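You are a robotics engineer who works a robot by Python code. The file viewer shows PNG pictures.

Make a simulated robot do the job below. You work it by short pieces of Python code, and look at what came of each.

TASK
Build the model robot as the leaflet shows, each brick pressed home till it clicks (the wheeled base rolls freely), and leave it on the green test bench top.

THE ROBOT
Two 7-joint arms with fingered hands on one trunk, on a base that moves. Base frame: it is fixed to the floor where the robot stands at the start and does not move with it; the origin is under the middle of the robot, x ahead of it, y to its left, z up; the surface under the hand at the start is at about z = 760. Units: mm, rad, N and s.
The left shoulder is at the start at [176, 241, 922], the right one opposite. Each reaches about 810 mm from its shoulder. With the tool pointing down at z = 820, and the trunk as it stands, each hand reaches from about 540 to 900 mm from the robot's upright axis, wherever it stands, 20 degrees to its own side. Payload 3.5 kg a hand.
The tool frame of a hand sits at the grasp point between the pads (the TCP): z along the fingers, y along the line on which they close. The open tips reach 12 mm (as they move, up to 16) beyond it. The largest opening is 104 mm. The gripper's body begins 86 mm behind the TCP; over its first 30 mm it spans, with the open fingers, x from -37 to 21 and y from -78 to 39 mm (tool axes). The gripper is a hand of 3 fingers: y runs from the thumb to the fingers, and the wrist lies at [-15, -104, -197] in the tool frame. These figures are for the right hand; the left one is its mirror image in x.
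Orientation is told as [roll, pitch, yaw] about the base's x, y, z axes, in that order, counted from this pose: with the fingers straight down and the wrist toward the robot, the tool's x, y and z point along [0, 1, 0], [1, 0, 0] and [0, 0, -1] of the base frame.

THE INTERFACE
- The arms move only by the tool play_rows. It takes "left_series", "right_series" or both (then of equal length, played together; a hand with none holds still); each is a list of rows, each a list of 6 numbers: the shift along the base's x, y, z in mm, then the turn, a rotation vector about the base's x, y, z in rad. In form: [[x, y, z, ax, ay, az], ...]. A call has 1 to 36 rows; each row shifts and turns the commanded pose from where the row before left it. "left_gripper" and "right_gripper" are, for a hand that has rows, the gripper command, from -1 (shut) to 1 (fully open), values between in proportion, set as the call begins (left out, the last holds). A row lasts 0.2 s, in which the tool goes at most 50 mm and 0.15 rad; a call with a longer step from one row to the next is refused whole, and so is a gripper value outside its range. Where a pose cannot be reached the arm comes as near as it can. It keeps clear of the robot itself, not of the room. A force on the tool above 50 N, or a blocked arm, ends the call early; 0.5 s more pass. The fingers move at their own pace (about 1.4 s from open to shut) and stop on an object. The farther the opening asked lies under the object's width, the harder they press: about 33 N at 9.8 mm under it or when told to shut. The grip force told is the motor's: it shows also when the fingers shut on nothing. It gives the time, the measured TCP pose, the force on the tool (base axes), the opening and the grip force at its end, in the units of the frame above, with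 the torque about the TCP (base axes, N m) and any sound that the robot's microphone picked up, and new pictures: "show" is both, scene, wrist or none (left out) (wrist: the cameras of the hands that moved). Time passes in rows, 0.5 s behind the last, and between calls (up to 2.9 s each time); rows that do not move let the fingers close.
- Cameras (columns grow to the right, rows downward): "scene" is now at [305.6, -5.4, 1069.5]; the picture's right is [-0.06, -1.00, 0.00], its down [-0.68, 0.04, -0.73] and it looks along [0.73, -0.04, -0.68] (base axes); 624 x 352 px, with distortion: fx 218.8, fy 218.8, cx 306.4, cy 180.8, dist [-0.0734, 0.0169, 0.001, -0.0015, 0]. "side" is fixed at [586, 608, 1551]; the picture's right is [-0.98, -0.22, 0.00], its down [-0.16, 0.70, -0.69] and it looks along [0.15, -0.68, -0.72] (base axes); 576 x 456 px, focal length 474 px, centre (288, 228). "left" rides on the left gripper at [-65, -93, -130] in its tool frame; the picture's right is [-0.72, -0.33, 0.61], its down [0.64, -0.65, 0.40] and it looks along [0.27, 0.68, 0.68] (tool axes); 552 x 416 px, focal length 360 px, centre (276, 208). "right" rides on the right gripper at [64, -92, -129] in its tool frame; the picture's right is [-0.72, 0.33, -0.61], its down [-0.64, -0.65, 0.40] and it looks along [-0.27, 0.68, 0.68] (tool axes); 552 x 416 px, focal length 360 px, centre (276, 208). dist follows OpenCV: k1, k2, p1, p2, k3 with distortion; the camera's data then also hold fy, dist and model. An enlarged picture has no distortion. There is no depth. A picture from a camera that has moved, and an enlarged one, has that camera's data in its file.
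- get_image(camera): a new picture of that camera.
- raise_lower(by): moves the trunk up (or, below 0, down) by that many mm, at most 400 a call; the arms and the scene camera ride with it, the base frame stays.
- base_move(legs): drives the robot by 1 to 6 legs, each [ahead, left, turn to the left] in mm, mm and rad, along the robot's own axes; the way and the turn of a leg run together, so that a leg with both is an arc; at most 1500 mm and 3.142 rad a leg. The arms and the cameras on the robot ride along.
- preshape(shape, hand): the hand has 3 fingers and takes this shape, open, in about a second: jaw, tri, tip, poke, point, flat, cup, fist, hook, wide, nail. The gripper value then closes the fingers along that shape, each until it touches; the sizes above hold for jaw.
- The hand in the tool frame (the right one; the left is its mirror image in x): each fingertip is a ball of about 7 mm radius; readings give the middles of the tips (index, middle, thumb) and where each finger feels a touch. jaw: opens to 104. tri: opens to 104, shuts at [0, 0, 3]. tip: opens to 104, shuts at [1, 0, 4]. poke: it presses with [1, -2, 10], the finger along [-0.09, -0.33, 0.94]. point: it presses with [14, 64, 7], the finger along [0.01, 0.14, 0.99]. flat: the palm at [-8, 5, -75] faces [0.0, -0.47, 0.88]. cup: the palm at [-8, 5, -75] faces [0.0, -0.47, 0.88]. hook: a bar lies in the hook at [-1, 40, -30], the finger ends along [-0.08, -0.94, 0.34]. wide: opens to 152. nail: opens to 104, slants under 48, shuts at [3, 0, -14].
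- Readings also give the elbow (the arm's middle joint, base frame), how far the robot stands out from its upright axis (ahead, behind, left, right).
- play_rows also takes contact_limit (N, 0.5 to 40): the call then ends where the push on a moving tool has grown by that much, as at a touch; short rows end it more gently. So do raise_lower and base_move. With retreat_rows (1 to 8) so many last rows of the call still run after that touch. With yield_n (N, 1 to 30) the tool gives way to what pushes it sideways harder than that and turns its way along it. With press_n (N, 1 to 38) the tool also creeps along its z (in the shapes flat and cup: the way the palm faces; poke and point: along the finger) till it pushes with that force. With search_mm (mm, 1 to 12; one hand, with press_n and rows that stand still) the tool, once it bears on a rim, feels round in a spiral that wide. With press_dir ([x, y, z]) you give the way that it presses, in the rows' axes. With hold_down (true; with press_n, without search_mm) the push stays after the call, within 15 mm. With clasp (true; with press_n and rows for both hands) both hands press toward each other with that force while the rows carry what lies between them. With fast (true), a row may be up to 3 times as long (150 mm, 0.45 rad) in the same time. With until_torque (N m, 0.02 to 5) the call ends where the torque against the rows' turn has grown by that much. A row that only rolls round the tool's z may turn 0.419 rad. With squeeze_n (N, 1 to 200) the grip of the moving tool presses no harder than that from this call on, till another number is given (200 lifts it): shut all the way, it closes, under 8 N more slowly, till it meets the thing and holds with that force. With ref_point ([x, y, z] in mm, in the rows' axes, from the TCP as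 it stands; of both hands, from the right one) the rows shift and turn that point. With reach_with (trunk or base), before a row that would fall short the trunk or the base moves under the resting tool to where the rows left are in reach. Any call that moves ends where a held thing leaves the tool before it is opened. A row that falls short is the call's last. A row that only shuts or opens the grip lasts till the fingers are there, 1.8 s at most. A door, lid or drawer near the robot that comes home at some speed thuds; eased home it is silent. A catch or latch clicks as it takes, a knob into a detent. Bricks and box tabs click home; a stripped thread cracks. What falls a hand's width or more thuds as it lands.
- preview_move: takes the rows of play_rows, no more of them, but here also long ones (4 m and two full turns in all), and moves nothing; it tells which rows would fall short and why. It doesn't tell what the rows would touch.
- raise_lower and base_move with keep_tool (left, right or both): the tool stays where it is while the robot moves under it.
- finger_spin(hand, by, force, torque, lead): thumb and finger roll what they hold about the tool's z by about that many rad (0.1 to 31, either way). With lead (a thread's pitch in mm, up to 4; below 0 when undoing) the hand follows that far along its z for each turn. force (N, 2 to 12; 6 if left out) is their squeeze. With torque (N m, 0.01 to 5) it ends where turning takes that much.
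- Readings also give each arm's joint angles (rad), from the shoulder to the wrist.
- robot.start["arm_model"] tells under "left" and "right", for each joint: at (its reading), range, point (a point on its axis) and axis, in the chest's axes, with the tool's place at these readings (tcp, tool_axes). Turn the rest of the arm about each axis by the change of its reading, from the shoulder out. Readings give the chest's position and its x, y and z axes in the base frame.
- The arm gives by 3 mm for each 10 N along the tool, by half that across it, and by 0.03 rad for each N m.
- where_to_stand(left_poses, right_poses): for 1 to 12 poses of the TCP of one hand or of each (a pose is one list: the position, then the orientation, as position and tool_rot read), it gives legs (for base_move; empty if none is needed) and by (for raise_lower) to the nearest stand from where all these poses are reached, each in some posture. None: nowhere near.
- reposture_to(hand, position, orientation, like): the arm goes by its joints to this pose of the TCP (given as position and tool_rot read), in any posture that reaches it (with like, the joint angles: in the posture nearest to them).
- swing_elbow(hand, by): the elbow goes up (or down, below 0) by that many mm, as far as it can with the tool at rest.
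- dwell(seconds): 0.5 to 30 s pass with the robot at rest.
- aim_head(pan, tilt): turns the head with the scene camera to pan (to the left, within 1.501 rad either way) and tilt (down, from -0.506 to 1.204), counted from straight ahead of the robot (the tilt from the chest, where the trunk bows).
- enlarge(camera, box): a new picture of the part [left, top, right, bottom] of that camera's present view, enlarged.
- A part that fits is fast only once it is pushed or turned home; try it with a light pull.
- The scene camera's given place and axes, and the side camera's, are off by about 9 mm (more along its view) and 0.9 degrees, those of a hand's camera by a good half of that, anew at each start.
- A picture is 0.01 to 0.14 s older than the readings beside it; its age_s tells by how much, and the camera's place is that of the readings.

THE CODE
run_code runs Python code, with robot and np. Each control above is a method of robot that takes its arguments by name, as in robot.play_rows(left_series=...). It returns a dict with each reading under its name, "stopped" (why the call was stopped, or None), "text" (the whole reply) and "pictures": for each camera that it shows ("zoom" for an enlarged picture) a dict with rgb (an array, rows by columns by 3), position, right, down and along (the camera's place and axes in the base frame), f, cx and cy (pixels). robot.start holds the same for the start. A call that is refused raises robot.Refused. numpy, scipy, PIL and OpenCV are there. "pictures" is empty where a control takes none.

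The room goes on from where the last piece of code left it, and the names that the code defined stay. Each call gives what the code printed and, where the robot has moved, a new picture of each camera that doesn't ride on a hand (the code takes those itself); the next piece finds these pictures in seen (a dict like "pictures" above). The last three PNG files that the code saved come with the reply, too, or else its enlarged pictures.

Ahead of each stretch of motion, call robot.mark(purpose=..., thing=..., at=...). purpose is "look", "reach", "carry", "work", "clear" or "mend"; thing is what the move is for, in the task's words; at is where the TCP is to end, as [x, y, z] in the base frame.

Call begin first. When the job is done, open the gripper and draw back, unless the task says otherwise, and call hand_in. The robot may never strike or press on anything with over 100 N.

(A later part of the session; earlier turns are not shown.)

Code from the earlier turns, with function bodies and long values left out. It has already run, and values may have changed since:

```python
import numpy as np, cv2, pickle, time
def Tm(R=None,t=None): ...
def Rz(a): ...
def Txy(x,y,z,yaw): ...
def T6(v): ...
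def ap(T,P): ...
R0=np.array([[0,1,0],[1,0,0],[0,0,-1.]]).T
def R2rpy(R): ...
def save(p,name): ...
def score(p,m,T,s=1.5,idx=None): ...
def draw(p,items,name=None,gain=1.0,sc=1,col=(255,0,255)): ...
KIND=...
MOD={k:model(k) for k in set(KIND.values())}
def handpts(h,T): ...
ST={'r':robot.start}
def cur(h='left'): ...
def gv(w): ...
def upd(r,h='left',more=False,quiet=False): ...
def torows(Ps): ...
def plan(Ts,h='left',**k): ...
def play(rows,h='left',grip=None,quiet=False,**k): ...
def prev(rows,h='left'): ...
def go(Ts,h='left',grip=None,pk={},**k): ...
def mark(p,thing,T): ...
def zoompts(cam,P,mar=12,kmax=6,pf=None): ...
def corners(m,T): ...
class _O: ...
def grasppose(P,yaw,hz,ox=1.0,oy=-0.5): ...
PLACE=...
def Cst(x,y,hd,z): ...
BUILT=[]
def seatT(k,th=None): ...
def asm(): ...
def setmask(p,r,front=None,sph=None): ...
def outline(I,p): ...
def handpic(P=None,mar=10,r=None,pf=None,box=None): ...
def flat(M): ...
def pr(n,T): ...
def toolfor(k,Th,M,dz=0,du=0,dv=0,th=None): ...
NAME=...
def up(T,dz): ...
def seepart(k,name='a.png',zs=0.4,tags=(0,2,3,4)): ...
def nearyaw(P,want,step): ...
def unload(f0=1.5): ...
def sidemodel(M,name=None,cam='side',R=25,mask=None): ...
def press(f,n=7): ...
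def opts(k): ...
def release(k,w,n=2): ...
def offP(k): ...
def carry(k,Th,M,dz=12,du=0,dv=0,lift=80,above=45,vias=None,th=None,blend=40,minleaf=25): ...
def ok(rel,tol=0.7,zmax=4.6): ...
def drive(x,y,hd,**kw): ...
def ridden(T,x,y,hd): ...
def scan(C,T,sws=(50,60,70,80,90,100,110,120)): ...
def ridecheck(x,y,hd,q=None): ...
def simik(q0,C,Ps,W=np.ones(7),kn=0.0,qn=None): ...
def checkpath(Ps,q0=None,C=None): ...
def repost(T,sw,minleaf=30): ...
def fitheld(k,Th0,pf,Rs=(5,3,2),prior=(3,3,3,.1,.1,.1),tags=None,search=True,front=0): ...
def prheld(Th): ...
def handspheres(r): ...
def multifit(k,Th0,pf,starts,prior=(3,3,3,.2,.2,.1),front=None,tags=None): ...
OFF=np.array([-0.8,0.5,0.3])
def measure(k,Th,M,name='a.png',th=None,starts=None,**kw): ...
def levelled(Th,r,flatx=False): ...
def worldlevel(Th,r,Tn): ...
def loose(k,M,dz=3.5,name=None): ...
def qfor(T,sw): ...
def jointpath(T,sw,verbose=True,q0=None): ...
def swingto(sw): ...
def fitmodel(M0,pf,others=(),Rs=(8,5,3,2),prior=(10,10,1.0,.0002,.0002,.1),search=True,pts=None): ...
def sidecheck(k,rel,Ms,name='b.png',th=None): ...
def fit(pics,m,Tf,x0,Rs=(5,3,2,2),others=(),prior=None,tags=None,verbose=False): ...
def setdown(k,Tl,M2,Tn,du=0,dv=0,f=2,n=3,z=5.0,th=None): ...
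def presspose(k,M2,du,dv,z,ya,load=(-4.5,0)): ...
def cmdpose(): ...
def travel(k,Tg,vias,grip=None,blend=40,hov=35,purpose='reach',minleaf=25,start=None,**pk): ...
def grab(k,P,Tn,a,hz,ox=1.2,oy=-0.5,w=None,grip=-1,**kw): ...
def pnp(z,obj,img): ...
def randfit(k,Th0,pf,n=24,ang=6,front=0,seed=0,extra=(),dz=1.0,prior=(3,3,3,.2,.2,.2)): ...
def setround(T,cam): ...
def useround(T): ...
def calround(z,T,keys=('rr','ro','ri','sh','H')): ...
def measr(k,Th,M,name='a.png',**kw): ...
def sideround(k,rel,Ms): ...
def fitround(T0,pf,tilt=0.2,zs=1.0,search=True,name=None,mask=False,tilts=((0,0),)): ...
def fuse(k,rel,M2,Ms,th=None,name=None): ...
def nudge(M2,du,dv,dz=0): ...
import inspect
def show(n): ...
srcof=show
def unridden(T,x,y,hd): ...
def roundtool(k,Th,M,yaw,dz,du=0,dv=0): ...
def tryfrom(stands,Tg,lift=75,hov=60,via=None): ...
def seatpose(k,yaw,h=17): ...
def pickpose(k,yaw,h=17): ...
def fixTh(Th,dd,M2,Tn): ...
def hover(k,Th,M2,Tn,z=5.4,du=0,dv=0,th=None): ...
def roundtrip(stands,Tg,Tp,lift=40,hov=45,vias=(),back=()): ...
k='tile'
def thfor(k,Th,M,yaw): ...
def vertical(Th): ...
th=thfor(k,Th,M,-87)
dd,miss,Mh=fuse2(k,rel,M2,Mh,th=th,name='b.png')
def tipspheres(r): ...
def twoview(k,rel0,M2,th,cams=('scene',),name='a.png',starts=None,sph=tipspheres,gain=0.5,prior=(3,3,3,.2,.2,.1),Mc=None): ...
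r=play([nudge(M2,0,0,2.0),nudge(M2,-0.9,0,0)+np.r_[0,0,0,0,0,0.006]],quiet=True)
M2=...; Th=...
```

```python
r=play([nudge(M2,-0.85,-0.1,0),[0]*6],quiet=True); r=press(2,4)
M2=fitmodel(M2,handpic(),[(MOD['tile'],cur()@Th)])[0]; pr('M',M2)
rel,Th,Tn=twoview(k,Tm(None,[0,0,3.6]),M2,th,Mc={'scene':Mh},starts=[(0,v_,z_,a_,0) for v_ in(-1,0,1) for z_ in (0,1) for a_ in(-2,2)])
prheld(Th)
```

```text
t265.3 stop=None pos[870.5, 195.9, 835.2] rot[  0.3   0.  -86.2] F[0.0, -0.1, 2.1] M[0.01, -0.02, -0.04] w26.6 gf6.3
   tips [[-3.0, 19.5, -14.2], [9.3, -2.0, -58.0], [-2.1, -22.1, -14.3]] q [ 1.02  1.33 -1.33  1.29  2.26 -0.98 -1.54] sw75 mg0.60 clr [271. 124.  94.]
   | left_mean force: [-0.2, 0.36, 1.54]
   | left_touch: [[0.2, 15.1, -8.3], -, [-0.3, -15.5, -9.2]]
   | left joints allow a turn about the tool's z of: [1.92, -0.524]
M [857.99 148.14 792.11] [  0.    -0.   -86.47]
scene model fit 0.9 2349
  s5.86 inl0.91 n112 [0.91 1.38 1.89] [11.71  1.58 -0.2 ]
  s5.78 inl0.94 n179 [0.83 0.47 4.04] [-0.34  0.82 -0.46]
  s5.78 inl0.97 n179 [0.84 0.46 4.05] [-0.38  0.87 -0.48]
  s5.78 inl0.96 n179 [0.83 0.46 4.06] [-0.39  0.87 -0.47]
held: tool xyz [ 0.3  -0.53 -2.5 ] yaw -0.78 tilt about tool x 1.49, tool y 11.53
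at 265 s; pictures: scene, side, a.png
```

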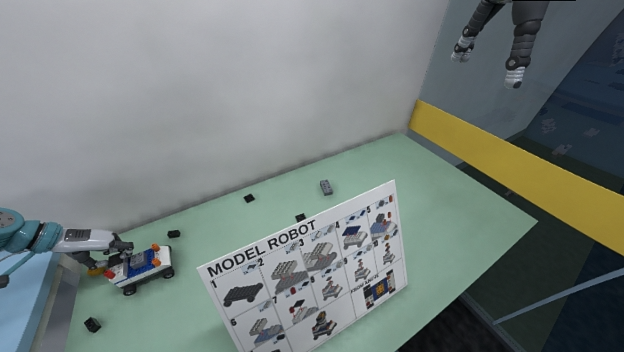

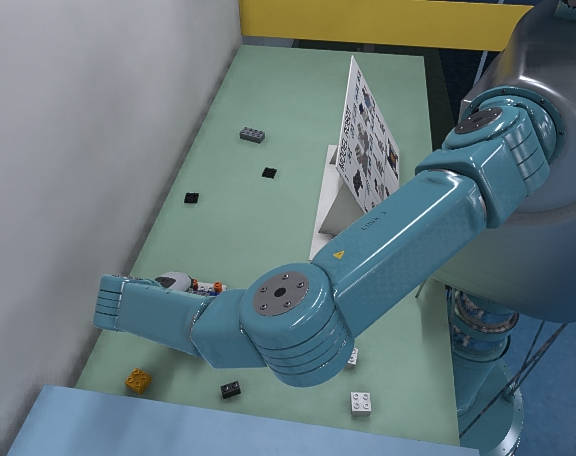

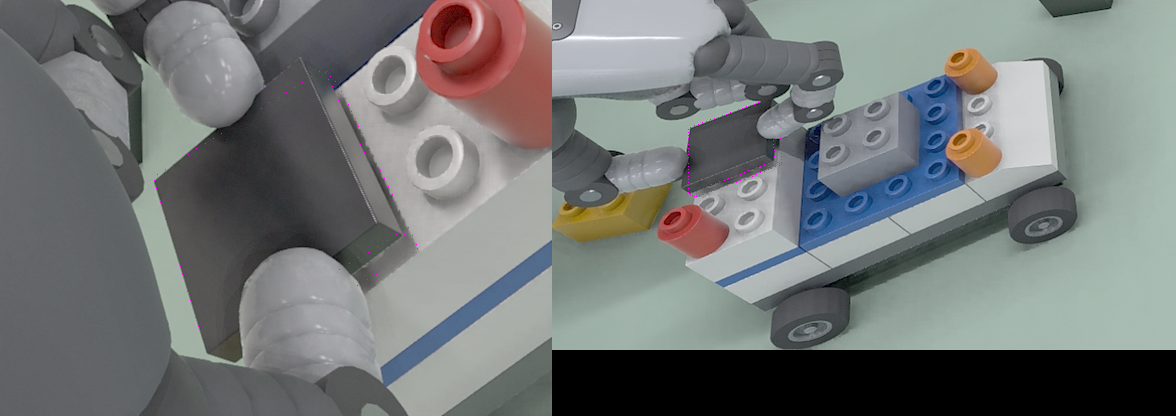

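```python
s_=inspect.getsource(twoview).replace("res.append((sum(score(p,m,T,1.0) for p in pics),T,info))","res.append((sum(score(p,m,T,1.0) for p in pics)*(info['n']*info['inl']/150)**0.3,T,info))")
open('lib8.py','w').write(s_); exec(compile(s_,'lib8.py','exec'))
r=play([nudge(M2,0,0,3.0),nudge(M2,0,0,2.0),nudge(M2,-0.8,-0.4,0)])
M2=fitmodel(M2,handpic(),[(MOD['tile'],M2@Tm(None,[0,0,7.5])@seatT(k))])[0]; pr('M',M2)
rel,Th,Tn=twoview(k,Tm(None,[0,0,7.5]),M2,th,Mc={'scene':Mh},starts=[(0,v_,z_,a_,0) for v_ in(0,1) for z_ in (-1,0,1) for a_ in(0,5,9)])
prheld(Th); pr('levelled rel',np.linalg.inv(M2@Tm(None,PLACE[k]))@Tn@worldlevel(Th,ST['r'],Tn))
```

```text
t266.0 stop=None pos[871.5, 195.8, 840.6] rot[  0.3   0.  -86.2] F[-0.3, 0.5, -0.7] M[-0.01, 0.01, 0.0] w26.5 gf6.2
   tips [[-3.0, 19.5, -14.2], [9.3, -2.0, -58.0], [-2.1, -22.1, -14.3]] q [ 1.03  1.34 -1.33  1.3   2.26 -0.98 -1.53] sw75 mg0.60 clr [271. 124.  97.]
   | left_touch: [[0.7, 14.8, -7.9], -, [0.7, -17.0, -8.2]]
   | left joints allow a turn about the tool's z of: [1.92, -0.524]
M [858.06 147.88 793.04] [  0.    -0.   -86.44]
scene model fit 0.89 2374
  s6.50 inl0.86 n191 [1.07 0.94 7.42] [9.   1.38 0.08]
  s6.48 inl0.85 n191 [1.07 0.95 7.4 ] [8.99 1.35 0.07]
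  s6.48 inl0.85 n191 [1.06 0.94 7.41] [9.02 1.38 0.07]
  s6.47 inl0.85 n191 [1.07 0.95 7.4 ] [9.01 1.35 0.06]
held: tool xyz [ 0.11 -0.56 -3.82] yaw -0.41 tilt about tool x 1.35, tool y 8.78
levelled rel [1.07 0.29 7.56] [-0.01  1.33 -0.14]
at 266 s; pictures: scene, side, a.png
```

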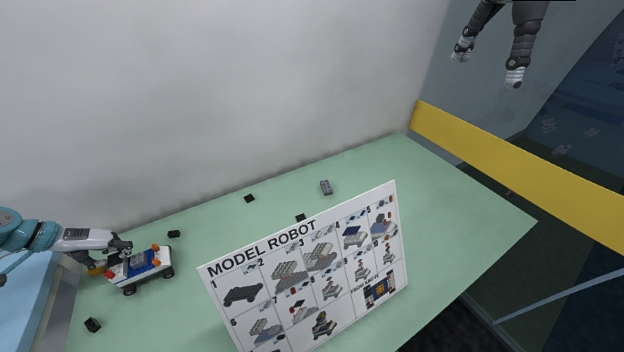

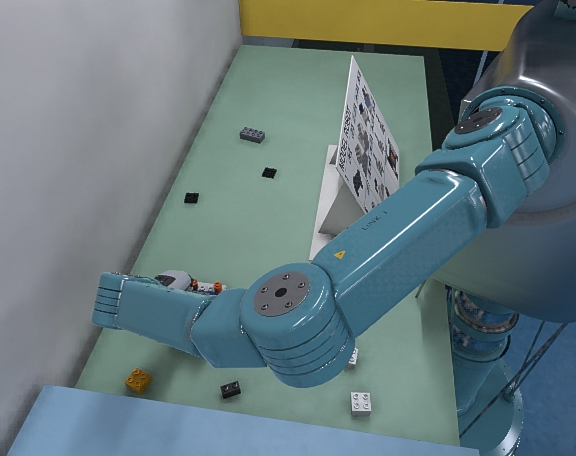

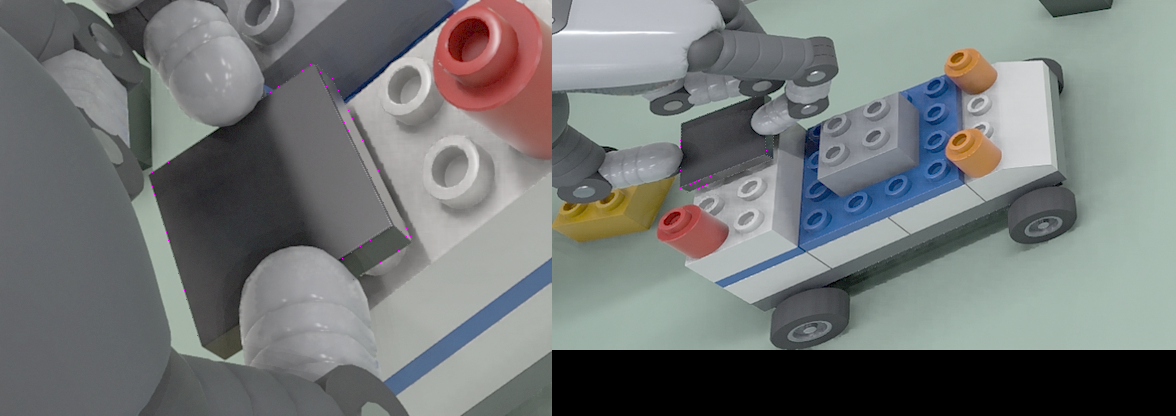

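```python
r=play([nudge(M2,-0.8,-0.3,0),[0]*6],quiet=True); r=press(2,5)
M2=fitmodel(M2,handpic(),[(MOD['tile'],M2@Tm(None,[0,0,3.7])@seatT(k))])[0]; pr('M',M2)
rel,Th,Tn=twoview(k,Tm(None,[0,0,3.6]),M2,th,Mc={'scene':Mh},starts=[(0,v_,z_,a_,0) for v_ in(-1,0,1) for z_ in (0,1) for a_ in(-2,2)])
prheld(Th)
```

```text
t267.8 stop=None pos[871.3, 197.1, 837.6] rot[  0.3  -0.1 -86.2] F[0.2, -0.5, 0.7] M[-0.02, -0.02, 0.02] w25.7 gf5.6
   tips [[-3.0, 19.5, -14.2], [9.3, -2.0, -58.0], [-1.1, -22.2, -14.0]] q [ 1.02  1.34 -1.33  1.29  2.27 -0.98 -1.54] sw75 mg0.60 clr [271. 124.  94.]
   | left_mean force: [-0.18, 0.09, 0.82]
   | left_touch: [[-0.6, 15.8, -9.2], -, [0.2, -17.6, -8.4]]
   | left joints allow a turn about the tool's z of: [1.92, -0.524]
M [857.84 147.42 791.97] [  0.    -0.   -86.47]
scene model fit 0.9 2353
  s6.29 inl0.92 n190 [-0.76  0.06  4.84] [4.96 0.11 0.11]
  s6.29 inl0.92 n190 [-0.75  0.05  4.84] [4.9  0.15 0.09]
  s6.28 inl0.90 n192 [-0.75  0.06  4.84] [4.94 0.09 0.1 ]
  s6.28 inl0.90 n191 [-0.76  0.05  4.85] [4.94 0.16 0.1 ]
held: tool xyz [-0.46 -0.93 -3.59] yaw -0.17 tilt about tool x 0.20, tool y 4.77
at 268 s; pictures: scene, side, a.png
```

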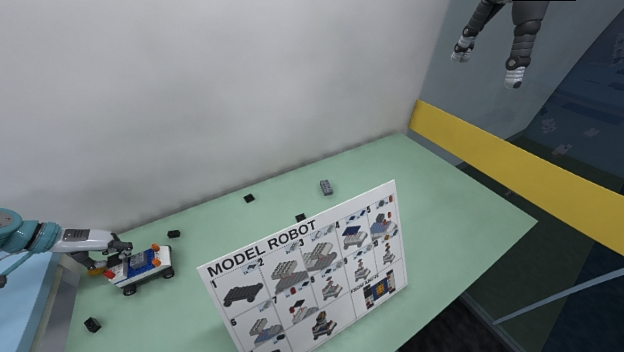

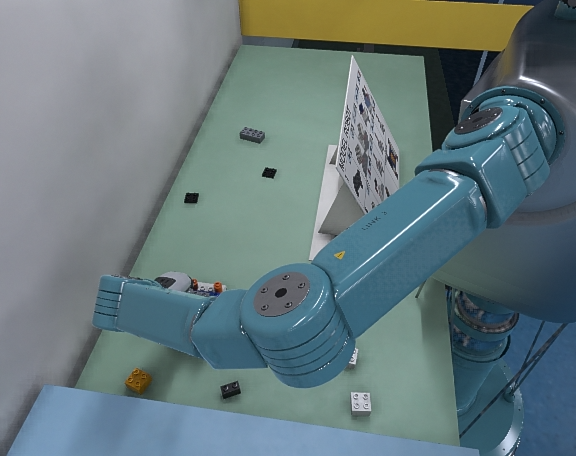

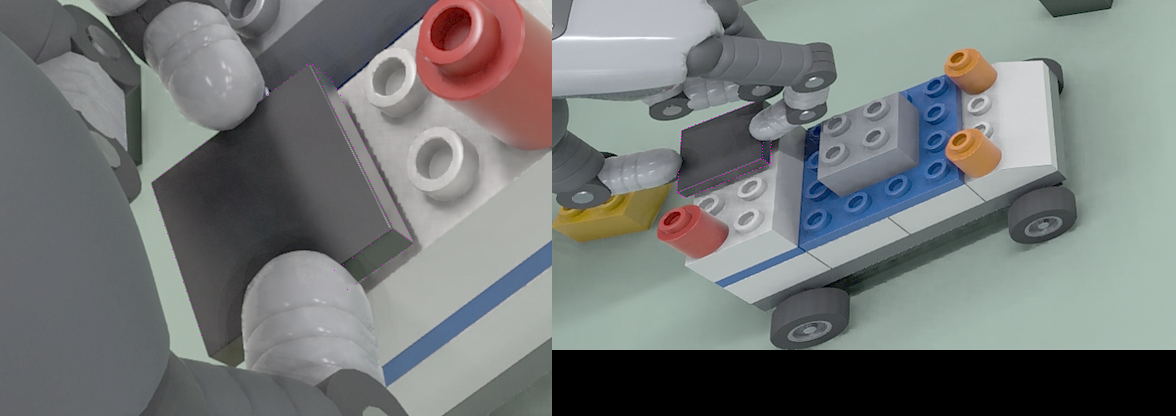

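```python
r=play([nudge(M2,0.5,0.15,0)]+[[0]*6]*4,press_n=3,press_dir=[0,0,-1])
M2=fitmodel(M2,handpic(),[(MOD['tile'],M2@Tm(None,[0,0,3.7])@seatT(k))])[0]; pr('M',M2)
rel,Th,Tn=twoview(k,Tm(None,[0,0,3.6]),M2,th,Mc={'scene':Mh},starts=[(0,v_,z_,a_,0) for v_ in(-1,0,1) for z_ in (0,1) for a_ in(-2,2)])
prheld(Th)
```

```text
t268.9 stop=None pos[871.3, 195.8, 836.7] rot[  0.2   0.  -86.2] F[0.5, 0.3, 3.9] M[0.04, 0.01, -0.01] w25.6 gf6.2
   tips [[-3.0, 19.5, -14.2], [9.3, -2.0, -58.0], [-2.7, -21.9, -13.9]] q [ 1.02  1.33 -1.33  1.29  2.26 -0.98 -1.54] sw75 mg0.60 clr [271. 124.  94.]
   | left_mean force: [0.45, 0.27, 2.37]
   | left_touch: [[0.2, 15.0, -8.7], -, [0.1, -17.2, -8.3]]
   | left joints allow a turn about the tool's z of: [1.92, -0.524]
M [857.71 147.49 792.36] [  0.    -0.   -86.47]
scene model fit 0.9 2348
  s5.98 inl0.95 n182 [-0.07 -0.01  3.23] [-0.08 -0.67 -0.  ]
  s5.97 inl0.94 n180 [-0.05 -0.01  3.2 ] [ 0.45 -0.67  0.05]
  s5.97 inl0.95 n181 [-0.05 -0.03  3.23] [-0.19 -0.76 -0.  ]
  s5.97 inl0.95 n181 [-0.06 -0.02  3.23] [-0.16 -0.74  0.02]
held: tool xyz [-0.87 -0.92 -3.35] yaw -0.24 tilt about tool x -0.59, tool y -0.23
at 269 s; pictures: scene, side, a.png
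```

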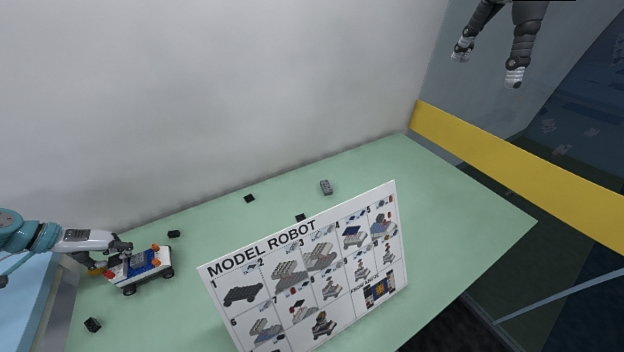

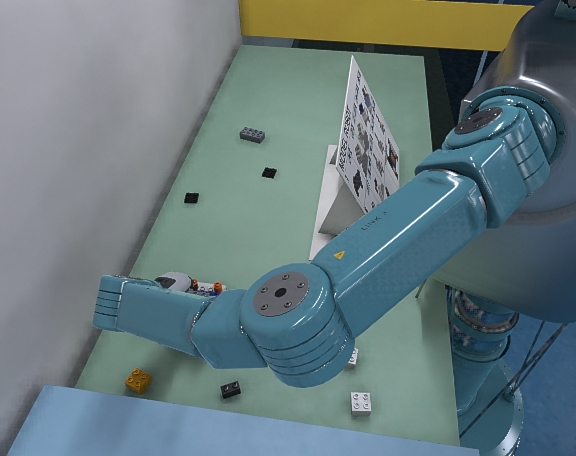

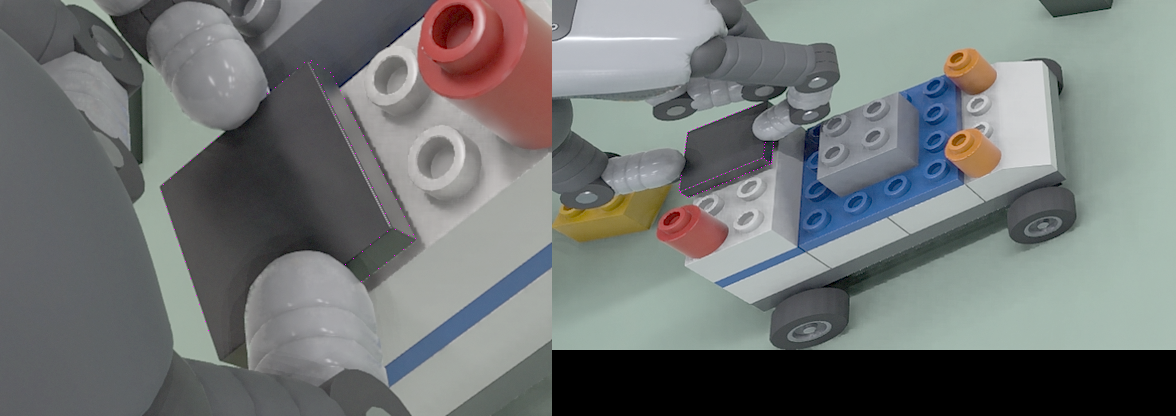

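```python
mark('work',NAME[k],up(cur(),-3.2))
r=play([[0]*6]*8,press_n=16,press_dir=[0,0,-1],squeeze_n=11)
M2=fitmodel(M2,handpic(),[(MOD['tile'],M2@Tm(None,[0,0,1])@seatT(k))])[0]; pr('M',M2)
rel,Th,Tn=twoview(k,Tm(None,[0,0,0]),M2,th,Mc={'scene':Mh},starts=[(0,0,z_,a_,0) for z_ in (0,1,2,3) for a_ in(-2,2)])
prheld(Th)
```

```text
t271.0 stop=None pos[871.5, 195.1, 829.8] rot[  0.5  -0.4 -86.2] F[-1.3, 0.5, 12.4] M[-0.13, -0.02, -0.05] w27.6 gf10.4
   tips [[-2.7, 20.1, -15.2], [9.3, -2.0, -58.0], [-2.7, -21.9, -13.9]] q [ 1.    1.32 -1.32  1.26  2.28 -0.97 -1.57] sw75 mg0.58 clr [269. 124.  92.]
   | left_mean force: [-0.65, -0.03, 10.61]
   | left_touch: [[1.0, 15.4, -10.8], -, [-1.1, -16.8, -11.1]]
   | left joints allow a turn about the tool's z of: [1.92, -0.524]
   | heard: click
M [858.02 146.73 792.64] [  0.    -0.   -86.49]
scene model fit 0.9 2328
  s6.96 inl0.93 n182 [-0.03  0.   -0.1 ] [-0.49  0.02  0.22]
  s6.94 inl0.93 n182 [-0.02 -0.01 -0.08] [-0.55  0.1   0.19]
  s6.91 inl0.92 n182 [-0.02  0.   -0.09] [-0.63  0.12  0.16]
  s6.90 inl0.92 n182 [-0.02 -0.   -0.09] [-0.63  0.13  0.18]
held: tool xyz [-1.06 -1.15 -7.34] yaw -0.09 tilt about tool x 0.47, tool y -0.91
at 271 s; pictures: scene, side, a.png
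```

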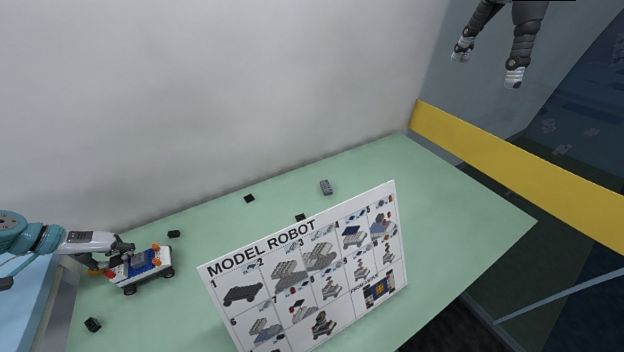

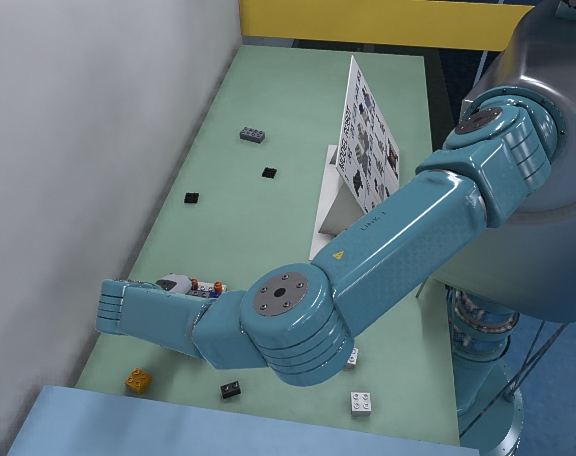

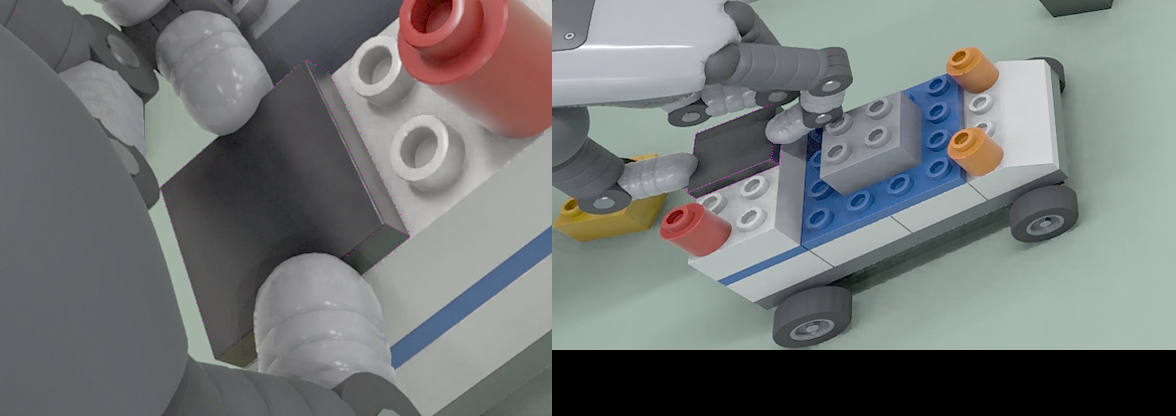

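```python
BUILT.append('tile'); M=flat(M2)
for st in [(298,-72.5,-22.7),(281,-55,-13),(240,-55,-15),(220,-60,-10),(200,-40,-10)]:
    C=Cst(*st,1212.5); print(st)
    for nm,T in [('w22a -3',pickpose('w22a',-3)),('w22a -93',pickpose('w22a',-93)),('w22b 10',pickpose('w22b',10.5)),('w22b -80',pickpose('w22b',-79.5)),('put w22a 3',seatpose('w22a',3)),('put w22a -87',seatpose('w22a',-87)),('put k22a 3',seatpose('k22a',3,0)),('put k22a -87',seatpose('k22a',-87,0)),('put w22b 3',seatpose('w22b',3)),('put w22b -87',seatpose('w22b',-87))]:
        print('   %-13s'%nm,scan(C,T))
```

```text
(298, -72.5, -22.7)
   w22a -3       d246 50:L157/m0.01 60:L157/m0.02 70:L157/m0.04 80:L157/m0.04 90:L157/m0.04 100:L157/m0.04 110:L157/m0.04 120:L157/m0.03
   w22a -93      d315 50:L165/m-0.24 60:L165/m-0.08 70:L165/m0.04 80:L165/m0.14 90:L165/m0.22 100:L165/m0.31 110:L165/m0.31 120:L165/m0.31
   w22b 10       d266 50:L218/m-0.17 60:L218/m-0.11 70:L218/m-0.05 80:L218/m0.03 90:L218/m0.12 100:L218/m0.04 110:L218/m-0.07 120:L218/m-0.16
   w22b -80      d342 50:L246/m-0.31 60:L246/m-0.19 70:L246/m-0.08 80:L246/m0.02 90:L246/m0.13 100:L246/m0.23 110:L246/m0.34 120:L246/m0.35
   put w22a 3    d344 50:L150/m-0.32 60:L150/m-0.08 70:L150/m0.44 80:L150/m0.44 90:L150/m0.44 100:L150/m0.44 110:L150/m0.44 120:L150/m0.44
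   put w22a -87  d465 50:L264/m-0.12 60:L264/m0.21 70:L264/m0.57 80:L264/m0.75 90:L264/m0.91 100:L264/m0.85 110:L264/m0.73 120:L259/m0.61
   put k22a 3    d343 50:L150/m-0.33 60:L150/m-0.10 70:L150/m0.42 80:L150/m0.43 90:L150/m0.43 100:L150/m0.43 110:L150/m0.43 120:L150/m0.43
   put k22a -87  d464 50:L263/m-0.13 60:L263/m0.20 70:L263/m0.57 80:L263/m0.75 90:L263/m0.91 100:L263/m0.85 110:L263/m0.73 120:L259/m0.61
   put w22b 3    d333 50:L146/m-0.43 60:L146/m-0.25 70:L146/m0.18 80:L146/m0.39 90:L146/m0.39 100:L146/m0.39 110:L146/m0.39 120:L146/m0.39
   put w22b -87  d457 50:L256/m-0.25 60:L256/m0.04 70:L256/m0.54 80:L256/m0.74 90:L256/m0.90 100:L256/m0.83 110:L256/m0.70 120:L256/m0.58
(281, -55, -13)
   w22a -3       d249 50:L157/m0.05 60:L157/m0.05 70:L157/m0.05 80:L157/m0.05 90:L157/m0.05 100:L157/m0.05 110:L157/m0.05 120:L157/m0.05
   w22a -93      d327 50:L165/m0.02 60:L165/m0.37 70:L165/m0.37 80:L165/m0.37 90:L165/m0.37 100:L165/m0.37 110:L165/m0.37 120:L165/m0.37
   w22b 10       d253 50:L218/m0.04 60:L218/m0.05 70:L218/m0.07 80:L218/m0.07 90:L218/m0.07 100:L218/m0.07 110:L218/m0.07 120:L218/m0.07
   w22b -80      d335 50:L246/m-0.30 60:L246/m-0.09 70:L246/m0.05 80:L246/m0.16 90:L246/m0.26 100:L246/m0.35 110:L246/m0.40 120:L246/m0.40
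   put w22a 3    d390 50:L150/m-0.01 60:L150/m0.21 70:L150/m0.48 80:L150/m0.64 90:L150/m0.64 100:L150/m0.64 110:L150/m0.64 120:L150/m0.64
   put w22a -87  d504 50:L264/m0.04 60:L264/m0.27 70:L264/m0.49 80:L264/m0.68 90:L264/m0.85 100:L264/m0.87 110:L264/m0.76 120:L264/m0.66
   put k22a 3    d389 50:L150/m-0.01 60:L150/m0.21 70:L150/m0.48 80:L150/m0.63 90:L150/m0.63 100:L150/m0.63 110:L150/m0.63 120:L150/m0.63
   put k22a -87  d503 50:L263/m0.04 60:L263/m0.27 70:L263/m0.49 80:L263/m0.68 90:L263/m0.85 100:L263/m0.86 110:L263/m0.76 120:L263/m0.65
   put w22b 3    d380 50:L146/m-0.04 60:L146/m0.17 70:L146/m0.44 80:L146/m0.59 90:L146/m0.59 100:L146/m0.59 110:L146/m0.59 120:L146/m0.59
   put w22b -87  d496 50:L256/m0.04 60:L256/m0.28 70:L256/m0.49 80:L256/m0.68 90:L256/m0.85 100:L256/m0.84 110:L256/m0.73 120:L256/m0.62
(240, -55, -15)
   w22a -3       d262 50:L157/m0.10 60:L157/m0.10 70:L157/m0.10 80:L157/m0.10 90:L157/m0.10 100:L157/m0.10 110:L157/m0.10 120:L157/m0.10
   w22a -93      d350 50:L165/m-0.03 60:L165/m0.46 70:L165/m0.46 80:L165/m0.46 90:L165/m0.46 100:L165/m0.46 110:L165/m0.46 120:L165/m0.46
   w22b 10       d262 50:L218/m0.10 60:L218/m0.10 70:L218/m0.10 80:L218/m0.10 90:L218/m0.10 100:L218/m0.10 110:L218/m0.10 120:L218/m0.10
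   w22b -80      d353 50:L246/m-0.35 60:L246/m-0.06 70:L246/m0.10 80:L246/m0.22 90:L246/m0.32 100:L246/m0.41 110:L246/m0.48 120:L246/m0.48
   put w22a 3    d421 50:L150/m0.03 60:L150/m0.25 70:L150/m0.52 80:L150/m0.79 90:L150/m0.79 100:L150/m0.79 110:L150/m0.79 120:L150/m0.74
   put w22a -87  d536 50:L264/m0.00 60:L264/m0.22 70:L264/m0.42 80:L264/m0.61 90:L264/m0.79 100:L264/m0.81 110:L264/m0.73 120:L264/m0.64
   put k22a 3    d420 50:L150/m0.02 60:L150/m0.24 70:L150/m0.52 80:L150/m0.78 90:L150/m0.78 100:L150/m0.78 110:L150/m0.78 120:L150/m0.74
   put k22a -87  d535 50:L263/m0.00 60:L263/m0.22 70:L263/m0.42 80:L263/m0.61 90:L263/m0.79 100:L263/m0.81 110:L263/m0.73 120:L263/m0.64
   put w22b 3    d412 50:L146/m-0.01 60:L146/m0.21 70:L146/m0.48 80:L146/m0.74 90:L146/m0.74 100:L146/m0.74 110:L146/m0.74 120:L146/m0.68
   put w22b -87  d529 50:L256/m0.01 60:L256/m0.22 70:L256/m0.42 80:L256/m0.61 90:L256/m0.78 100:L256/m0.79 110:L256/m0.70 120:L256/m0.61
(220, -60, -10)
   w22a -3       d280 50:L157/m0.00 60:L157/m0.17 70:L157/m0.17 80:L157/m0.17 90:L157/m0.17 100:L157/m0.17 110:L157/m0.17 120:L157/m0.17
   w22a -93      d375 50:L165/m0.02 60:L165/m0.43 70:L165/m0.57 80:L165/m0.57 90:L165/m0.57 100:L165/m0.57 110:L165/m0.57 120:L165/m0.57
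   w22b 10       d274 50:L218/m0.15 60:L218/m0.15 70:L218/m0.15 80:L218/m0.15 90:L218/m0.15 100:L218/m0.15 110:L218/m0.15 120:L218/m0.15
   w22b -80      d372 50:L246/m-0.28 60:L246/m0.35 70:L246/m0.43 80:L246/m0.49 90:L246/m0.55 100:L246/m0.56 110:L246/m0.56 120:L246/m0.56
   put w22a 3    d457 50:L150/m0.12 60:L150/m0.32 70:L150/m0.55 80:L150/m0.81 90:L150/m0.98 100:L150/m0.94 110:L150/m0.87 120:L150/m0.81
   put w22a -87  d572 50:L264/m-0.04 60:L264/m0.15 70:L264/m0.34 80:L264/m0.52 90:L264/m0.53 100:L264/m0.53 110:L264/m0.53 120:L264/m0.53
   put k22a 3    d457 50:L150/m0.11 60:L150/m0.32 70:L150/m0.55 80:L150/m0.81 90:L150/m0.97 100:L150/m0.94 110:L150/m0.87 120:L150/m0.80
   put k22a -87  d572 50:L263/m-0.03 60:L263/m0.16 70:L263/m0.34 80:L263/m0.53 90:L263/m0.55 100:L263/m0.55 110:L263/m0.55 120:L263/m0.55
   put w22b 3    d449 50:L146/m0.09 60:L146/m0.30 70:L146/m0.53 80:L146/m0.79 90:L146/m0.93 100:L146/m0.89 110:L146/m0.82 120:L146/m0.75
   put w22b -87  d566 50:L256/m-0.03 60:L256/m0.16 70:L256/m0.35 80:L256/m0.53 90:L256/m0.64 100:L256/m0.64 110:L256/m0.64 120:L256/m0.60
(200, -40, -10)
   w22a -3       d290 50:L157/m-0.04 60:L157/m0.19 70:L157/m0.21 80:L157/m0.21 90:L157/m0.21 100:L157/m0.21 110:L157/m0.21 120:L157/m0.21
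   w22a -93      d385 50:L165/m0.04 60:L165/m0.37 70:L165/m0.62 80:L165/m0.62 90:L165/m0.62 100:L165/m0.62 110:L165/m0.62 120:L165/m0.62
   w22b 10       d278 50:L218/m0.17 60:L218/m0.17 70:L218/m0.17 80:L218/m0.17 90:L218/m0.17 100:L218/m0.17 110:L218/m0.17 120:L218/m0.17
   w22b -80      d374 50:L246/m-0.08 60:L246/m0.57 70:L246/m0.57 80:L246/m0.57 90:L246/m0.57 100:L246/m0.57 110:L246/m0.57 120:L246/m0.57
   put w22a 3    d477 50:L150/m0.15 60:L150/m0.35 70:L150/m0.57 80:L150/m0.80 90:L150/m1.04 100:L150/m0.96 110:L150/m0.89 120:L150/m0.83
   put w22a -87  d589 - - - - - - - -
   put k22a 3    d476 50:L150/m0.15 60:L150/m0.35 70:L150/m0.57 80:L150/m0.80 90:L150/m1.03 100:L150/m0.95 110:L150/m0.89 120:L150/m0.82
   put k22a -87  d588 - - - - - - - -
   put w22b 3    d469 50:L146/m0.14 60:L146/m0.33 70:L146/m0.55 80:L146/m0.79 90:L146/m0.99 100:L146/m0.91 110:L146/m0.84 120:L146/m0.77
   put w22b -87  d582 50:L247/m-0.04 60:L247/m0.14 70:L247/m0.18 80:L247/m0.18 90:L247/m0.18 100:L246/m0.18 110:L246/m0.18 120:L246/m0.18
at 271 s; pictures: none, as the robot has not moved
```

```python
for kk,yw in (('w22a',-93),('w22b',-80)):
    P=offP(kk); a=nearyaw(P,yw,np.pi/2); Tg=grasppose(P,a,17,1.2); print(kk,'yaw',np.degrees(a))
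    roundtrip([(225,-42,-22.7),(225,-60,-18),(228,-55,-11),(200,-60,-15),(190,-40,-20)],Tg,seatpose('w22a',3),lift=55,hov=40)
```

```text
w22a yaw -93.25931860465514
[225. -42. -23.] TCP [799. 226. 885.] 
   out  min leaf 162 wall 207 blue 54 joint margin 0.25; end [164.7, 408.6, 53.6, 0.4, 50.2] maxdq 0.18
   back min leaf 137 wall 147 blue 64 joint margin 0.19; end [151.2, 146.6, 186.2, 0.7, 89.1] maxdq 0.30
[225 -60 -18] TCP [775. 254. 885.] 
   out  min leaf 162 wall 236 blue 54 joint margin 0.31; end [164.8, 408.6, 53.6, 0.5, 56.1] maxdq 0.17
   back min leaf 137 wall 147 blue 64 joint margin 0.26; end [151.3, 146.5, 186.2, 0.8, 92.7] maxdq 0.26
[228 -55 -11] TCP [735. 323. 885.] 
   out  min leaf 162 wall 281 blue 54 joint margin 0.36; end [164.9, 408.6, 53.5, 0.5, 68.4] maxdq 0.16
   back min leaf 138 wall 147 blue 64 joint margin 0.30; end [151.4, 146.5, 186.1, 0.9, 98.0] maxdq 0.22
[200 -60 -15] TCP [733. 282. 885.] 
   out  min leaf 162 wall 281 blue 54 joint margin 0.42; end [164.8, 408.6, 53.6, 0.6, 64.7] maxdq 0.17
   back min leaf 138 wall 147 blue 64 joint margin 0.37; end [151.3, 146.5, 186.2, 1.0, 95.5] maxdq 0.22
[190 -40 -20] TCP [750. 254. 885.] 
   out  min leaf 162 wall 258 blue 54 joint margin 0.38; end [164.8, 408.6, 53.6, 0.6, 60.3] maxdq 0.18
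   back min leaf 137 wall 147 blue 64 joint margin 0.33; end [151.3, 146.6, 186.2, 1.0, 93.8] maxdq 0.24
w22b yaw -79.4039816233121
[225. -42. -23.] TCP [799. 226. 885.] 
   out  min leaf 236 wall 208 blue 7 joint margin 0.26; end [246.1, 460.8, 6.6, 0.3, 36.5] maxdq 0.16
   back min leaf 142 wall 147 blue 7 joint margin -0.70; end [151.2, 146.6, 186.2, -0.7, 15.9] maxdq 0.31
[225 -60 -18] TCP [775. 254. 885.] 
   out  min leaf 244 wall 239 blue 7 joint margin 0.27; end [246.2, 460.7, 6.6, 0.3, 38.9] maxdq 0.17
   back min leaf 142 wall 147 blue 7 joint margin -0.32; end [151.3, 146.5, 186.2, -0.3, -0.5] maxdq 0.52
[228 -55 -11] TCP [735. 323. 885.] 
   out  min leaf 245 wall 285 blue 6 joint margin 0.35; end [246.3, 460.7, 6.5, 0.5, 48.9] maxdq 0.16
   back min leaf 142 wall 147 blue 6 joint margin 0.28; end [151.4, 146.5, 182.2, 0.9, 103.8] maxdq 0.35
[200 -60 -15] TCP [733. 282. 885.] 
   out  min leaf 245 wall 285 blue 7 joint margin 0.41; end [246.2, 460.7, 6.5, 0.4, 46.2] maxdq 0.17
   back min leaf 142 wall 147 blue 7 joint margin 0.35; end [151.3, 146.5, 181.8, 0.9, 104.6] maxdq 0.37
[190 -40 -20] TCP [750. 254. 885.] 
   out  min leaf 244 wall 259 blue 7 joint margin 0.31; end [246.2, 460.7, 6.6, 0.3, 42.1] maxdq 0.16
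   back min leaf 142 wall 147 blue 7 joint margin 0.31; end [151.3, 146.6, 160.6, 0.9, 111.6] maxdq 0.53
at 271 s; pictures: none, as the robot has not moved
```

```python
mark('clear',NAME['tile'],up(cur(),65)); unload()
play([[0,0,0.8,0,0,0],[0,0,1.5,0,0,0]],grip=gv(38),squeeze_n=200)
go([up(cur(),62)],v=28)
k='w22a'; P=offP(k); a=nearyaw(P,-93,np.pi/2); Tg=grasppose(P,a,15.8,1.5); mark('reach',NAME[k],Tg)
upd(robot.preshape(shape='jaw',hand='left'),quiet=True)
drive(205,-58,-15)
r=travel(k,Tg,[up(Tg,85)],grip=gv(47),hov=35)
Pp,Tn=seepart(k)
```

```text
t271.7 stop=None pos[871.5, 196.9, 829.8] rot[  0.2  -0.2 -86.1] F[0.4, -0.1, 1.1] M[-0.07, -0.04, 0.01] w26.4 gf10.3
   tips [[-2.2, 19.5, -14.2], [9.3, -2.0, -58.0], [-2.7, -21.9, -13.9]] q [ 1.    1.32 -1.32  1.27  2.27 -0.98 -1.56] sw75 mg0.59 clr [270. 123.  91.]
   | left_touch: [[0.0, 15.5, -10.6], -, [-3.7, -16.9, -10.7]]
   | left joints allow a turn about the tool's z of: [1.92, -0.524]
t273.4 stop=None pos[872.2, 196.6, 831.2] rot[  0.3  -0.1 -86.2] F[0.3, -1.0, 0.3] M[-0.02, 0.03, 0.02] w37.8 gf0.0
   tips [[-1.8, 25.5, -13.5], [9.3, -4.5, -48.0], [-2.2, -27.3, -14.6]] q [ 1.    1.32 -1.32  1.28  2.27 -0.98 -1.56] sw75 mg0.59 clr [270. 123.  92.]
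   | left joints allow a turn about the tool's z of: [1.92, -0.524]
t274.8 stop=None pos[872.2, 198.0, 892.7] rot[  0.3  -0.1 -86.1] F[0.1, -0.1, 0.5] M[0.01, 0.02, 0.02] w37.8 gf0.1
   tips [[-1.8, 25.5, -13.5], [9.6, -3.6, -47.2], [-2.2, -27.3, -14.6]] q [ 1.09  1.42 -1.26  1.4   2.2  -1.07 -1.41] sw80 mg0.66 clr [271. 123. 125.]
   | left joints allow a turn about the tool's z of: [1.92, -0.698]
leg [-93. -16.] 0.134
t277.5 stop=None pos[736.7, 286.0, 894.6] rot[  0.3   0.  -78.6] F[-0.1, 0.1, -0.7] M[0.01, -0.02, -0.02] w98.0 gf0.0
   tips [[-6.1, 57.0, 2.6], [11.0, 59.3, 4.5], [-0.4, -59.3, 1.8]] q [ 1.09  1.42 -1.26  1.4   2.2  -1.07 -1.42] sw80 mg0.66 clr [298. 266.  82.]
   | t: 277.5
   | trunk travel left (down, up): [-305.0, 449.0]
   | robot x, y, heading: [204.4, -62.5, -0.256]
   | stands out: [548.0, 240.0, 629.0, 514.0]
   | chest position: [246.4, -71.6, 1210.6]
   | chest axes: [[0.9594, -0.254, -0.1225], [0.2559, 0.9667, 0.0001], [0.1184, -0.0314, 0.9925]]
   | head pan, tilt: [-0.058, 0.745]
min leaf 161 wall 275 blue 79 joint margin 0.41; end [161.4, 408.5, 79.9, 0.5, 66.6] maxdq 0.15
t280.4 stop=None pos[575.4, 168.7, 809.6] rot[ -0.1  -0.2 -93.3] F[-0.5, 0.3, 0.2] M[0.02, -0.03, 0.0] w46.6 gf0.1
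   tips [[-6.0, 29.7, 4.4], [11.2, 31.3, 3.4], [0.1, -31.5, 3.4]] q [ 0.82  1.49 -1.4   2.02  1.92 -0.6  -1.27] sw67 mg0.49 clr [162. 406.  79.]
   | left joints allow a turn about the tool's z of: [3.491, -0.349]
w22a seen [576.6 167.7 759.1] d [ 0.4 -1.6  0. ] dyaw -0.0 {'n': 191, 'nvis': 229, 'med': 0.37, 'inl': 0.92}
at 280 s; pictures: scene, side, a.png
```

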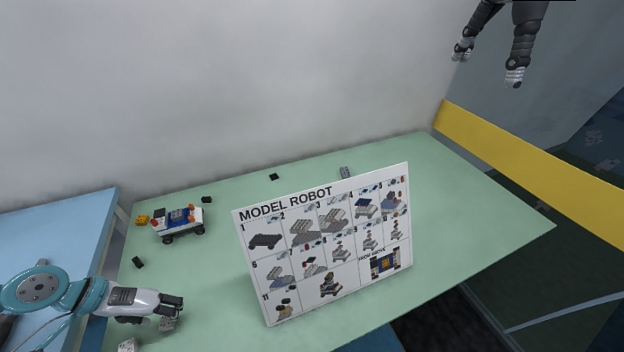

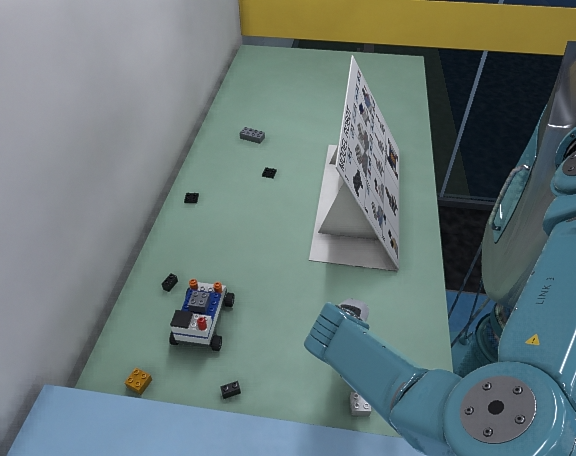

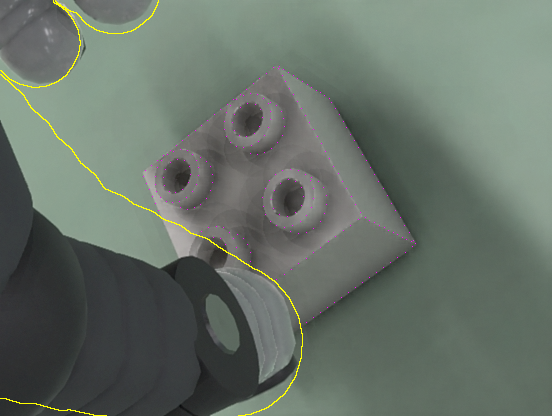

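```python
Ms=sidemodel(M); M=Tm(None,OFF)@Ms
a=nearyaw(Pp,-93,np.pi/2); Th=grab(k,Pp,Tn,a,16.0,1.5,squeeze_n=12)
pf=handpic(); Th,z1,i1=fitheld(k,Th,pf); prheld(Th); print(i1); save(outline(draw(z1,[(MOD['22'],pf['tool']@Th)],gain=0.7),z1),'a.png')
th=thfor(k,Th,M,3); Tg=toolfor(k,Th,M,10,th=th); print(np.degrees(R2rpy(Tg[:3,:3])))
Tv=Tm(Rz(np.radians(-65))@R0,[680,160,870])
Ps=plan([up(cur(),40),Tv,up(Tg,35),Tg],blend=35); print(checkpath(Ps),prev(torows(Ps)))
```

```text
side M [859.75 148.23 791.3 ] [  0.     0.   -86.65]
{'n': 2426, 'nvis': 2532, 'med': 0.45, 'inl': 0.9}
t282.9 stop=None pos[573.9, 168.5, 775.6] rot[  0.1   0.3 -93.4] F[0.7, -0.3, 1.1] M[-0.02, 0.01, 0.01] w28.2 gf11.9
   tips [[-5.6, 20.4, 4.5], [11.1, 20.6, 4.6], [0.1, -21.9, 2.3]] q [ 0.77  1.42 -1.43  1.95  1.9  -0.55 -1.32] sw65 mg0.57 clr [163. 409.  55.]
   | left_mean force: [-0.03, -0.04, -0.12]
   | left_touch: [[-6.3, 14.6, 3.6], [10.8, 15.7, 3.8], [0.3, -16.2, 3.0]]
   | left joints allow a turn about the tool's z of: [3.491, -0.175]
held: tool xyz [ 1.57 -1.15 15.7 ] yaw 0.41 tilt about tool x 0.84, tool y 0.20
{'n': 152, 'nvis': 176, 'med': 0.31592244869907293, 'inl': 0.9144736842105263}
[-0.19820128 -0.83989494  2.94003461]
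min leaf 139 wall 146 blue 65 joint margin 0.48; end [149.6, 146.1, 189.1, 0.9, 97.6] maxdq 0.23 every row is in reach
at 283 s; pictures: scene, side, a.png
```

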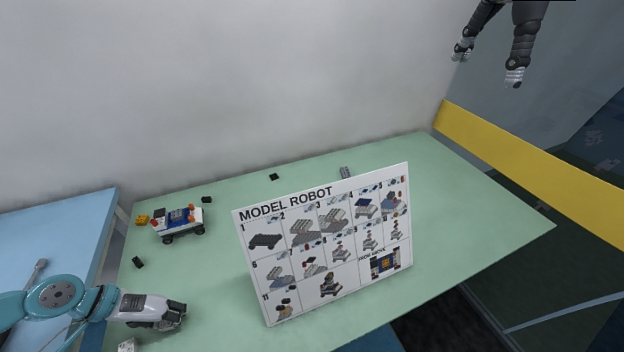

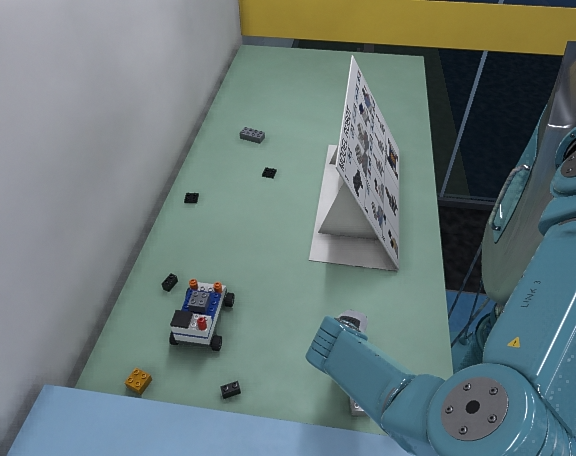

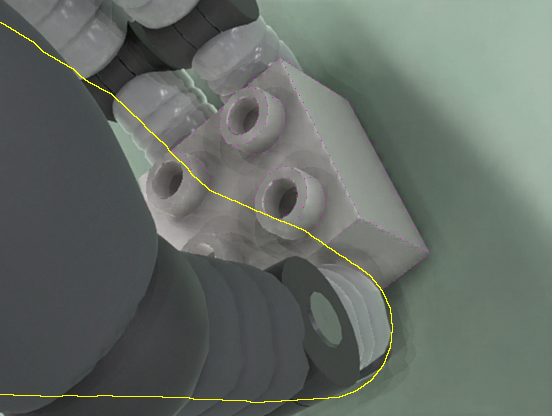

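```python
mark('carry',NAME[k],toolfor(k,Th,M,0,th=th)); r=play(torows(Ps))
Th,M2,Tn,rel=measure(k,Th,M,th=th); dd,miss,Ms=fuse(k,rel,M2,Ms,th=th,name='b.png')
rel2,Th2,Tn=twoview(k,rel,M2,th,cams=('scene','side'),Mc={'scene':Mh,'side':Ms},sph=handspheres,name='c.png',gain=0.8)
```

```text
t286.7 stop=None pos[860.4, 147.6, 862.6] rot[-0.3 -0.6  3.1] F[0.3, 0.9, 0.6] M[0.02, 0.01, 0.0] w27.7 gf12.4
   tips [[-4.7, 21.2, 4.1], [10.8, 19.9, 3.1], [0.1, -21.9, 2.3]] q [ 1.1   0.97 -1.22  1.57  0.67 -1.04  1.08] sw97 mg0.94 clr [151. 144. 190.]
   | left_touch: [[-5.9, 14.9, 3.9], [10.6, 14.9, 3.0], [-0.3, -16.4, 3.1]]
   | left joints allow a turn about the tool's z of: [1.571, -1.745]
held: tool xyz [ 1.76 -1.   15.09] yaw 0.70 tilt about tool x 0.67, tool y 0.37
M [857.3  147.79 791.3 ] [  0.     0.   -86.66]
fits {'n': 172, 'nvis': 175, 'med': 0.31, 'inl': 0.95} {'n': 2057, 'nvis': 2230, 'med': 0.41, 'inl': 0.87}
part rel. seat (u,v,z) [-0.86  2.52 11.78] [0.05 0.   0.46]
fused: depth change -0.09 miss 0.07 -> [-0.83  2.47 11.85] side fits 0.9 0.94 308
scene model fit 0.89 2190
side model fit 0.89 1801
  s11.26 inl0.88 n427 [-0.81  2.5  11.81] [ 0.22 -0.12  0.42]
at 287 s; pictures: scene, side, a.png, b.png, c.png
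```

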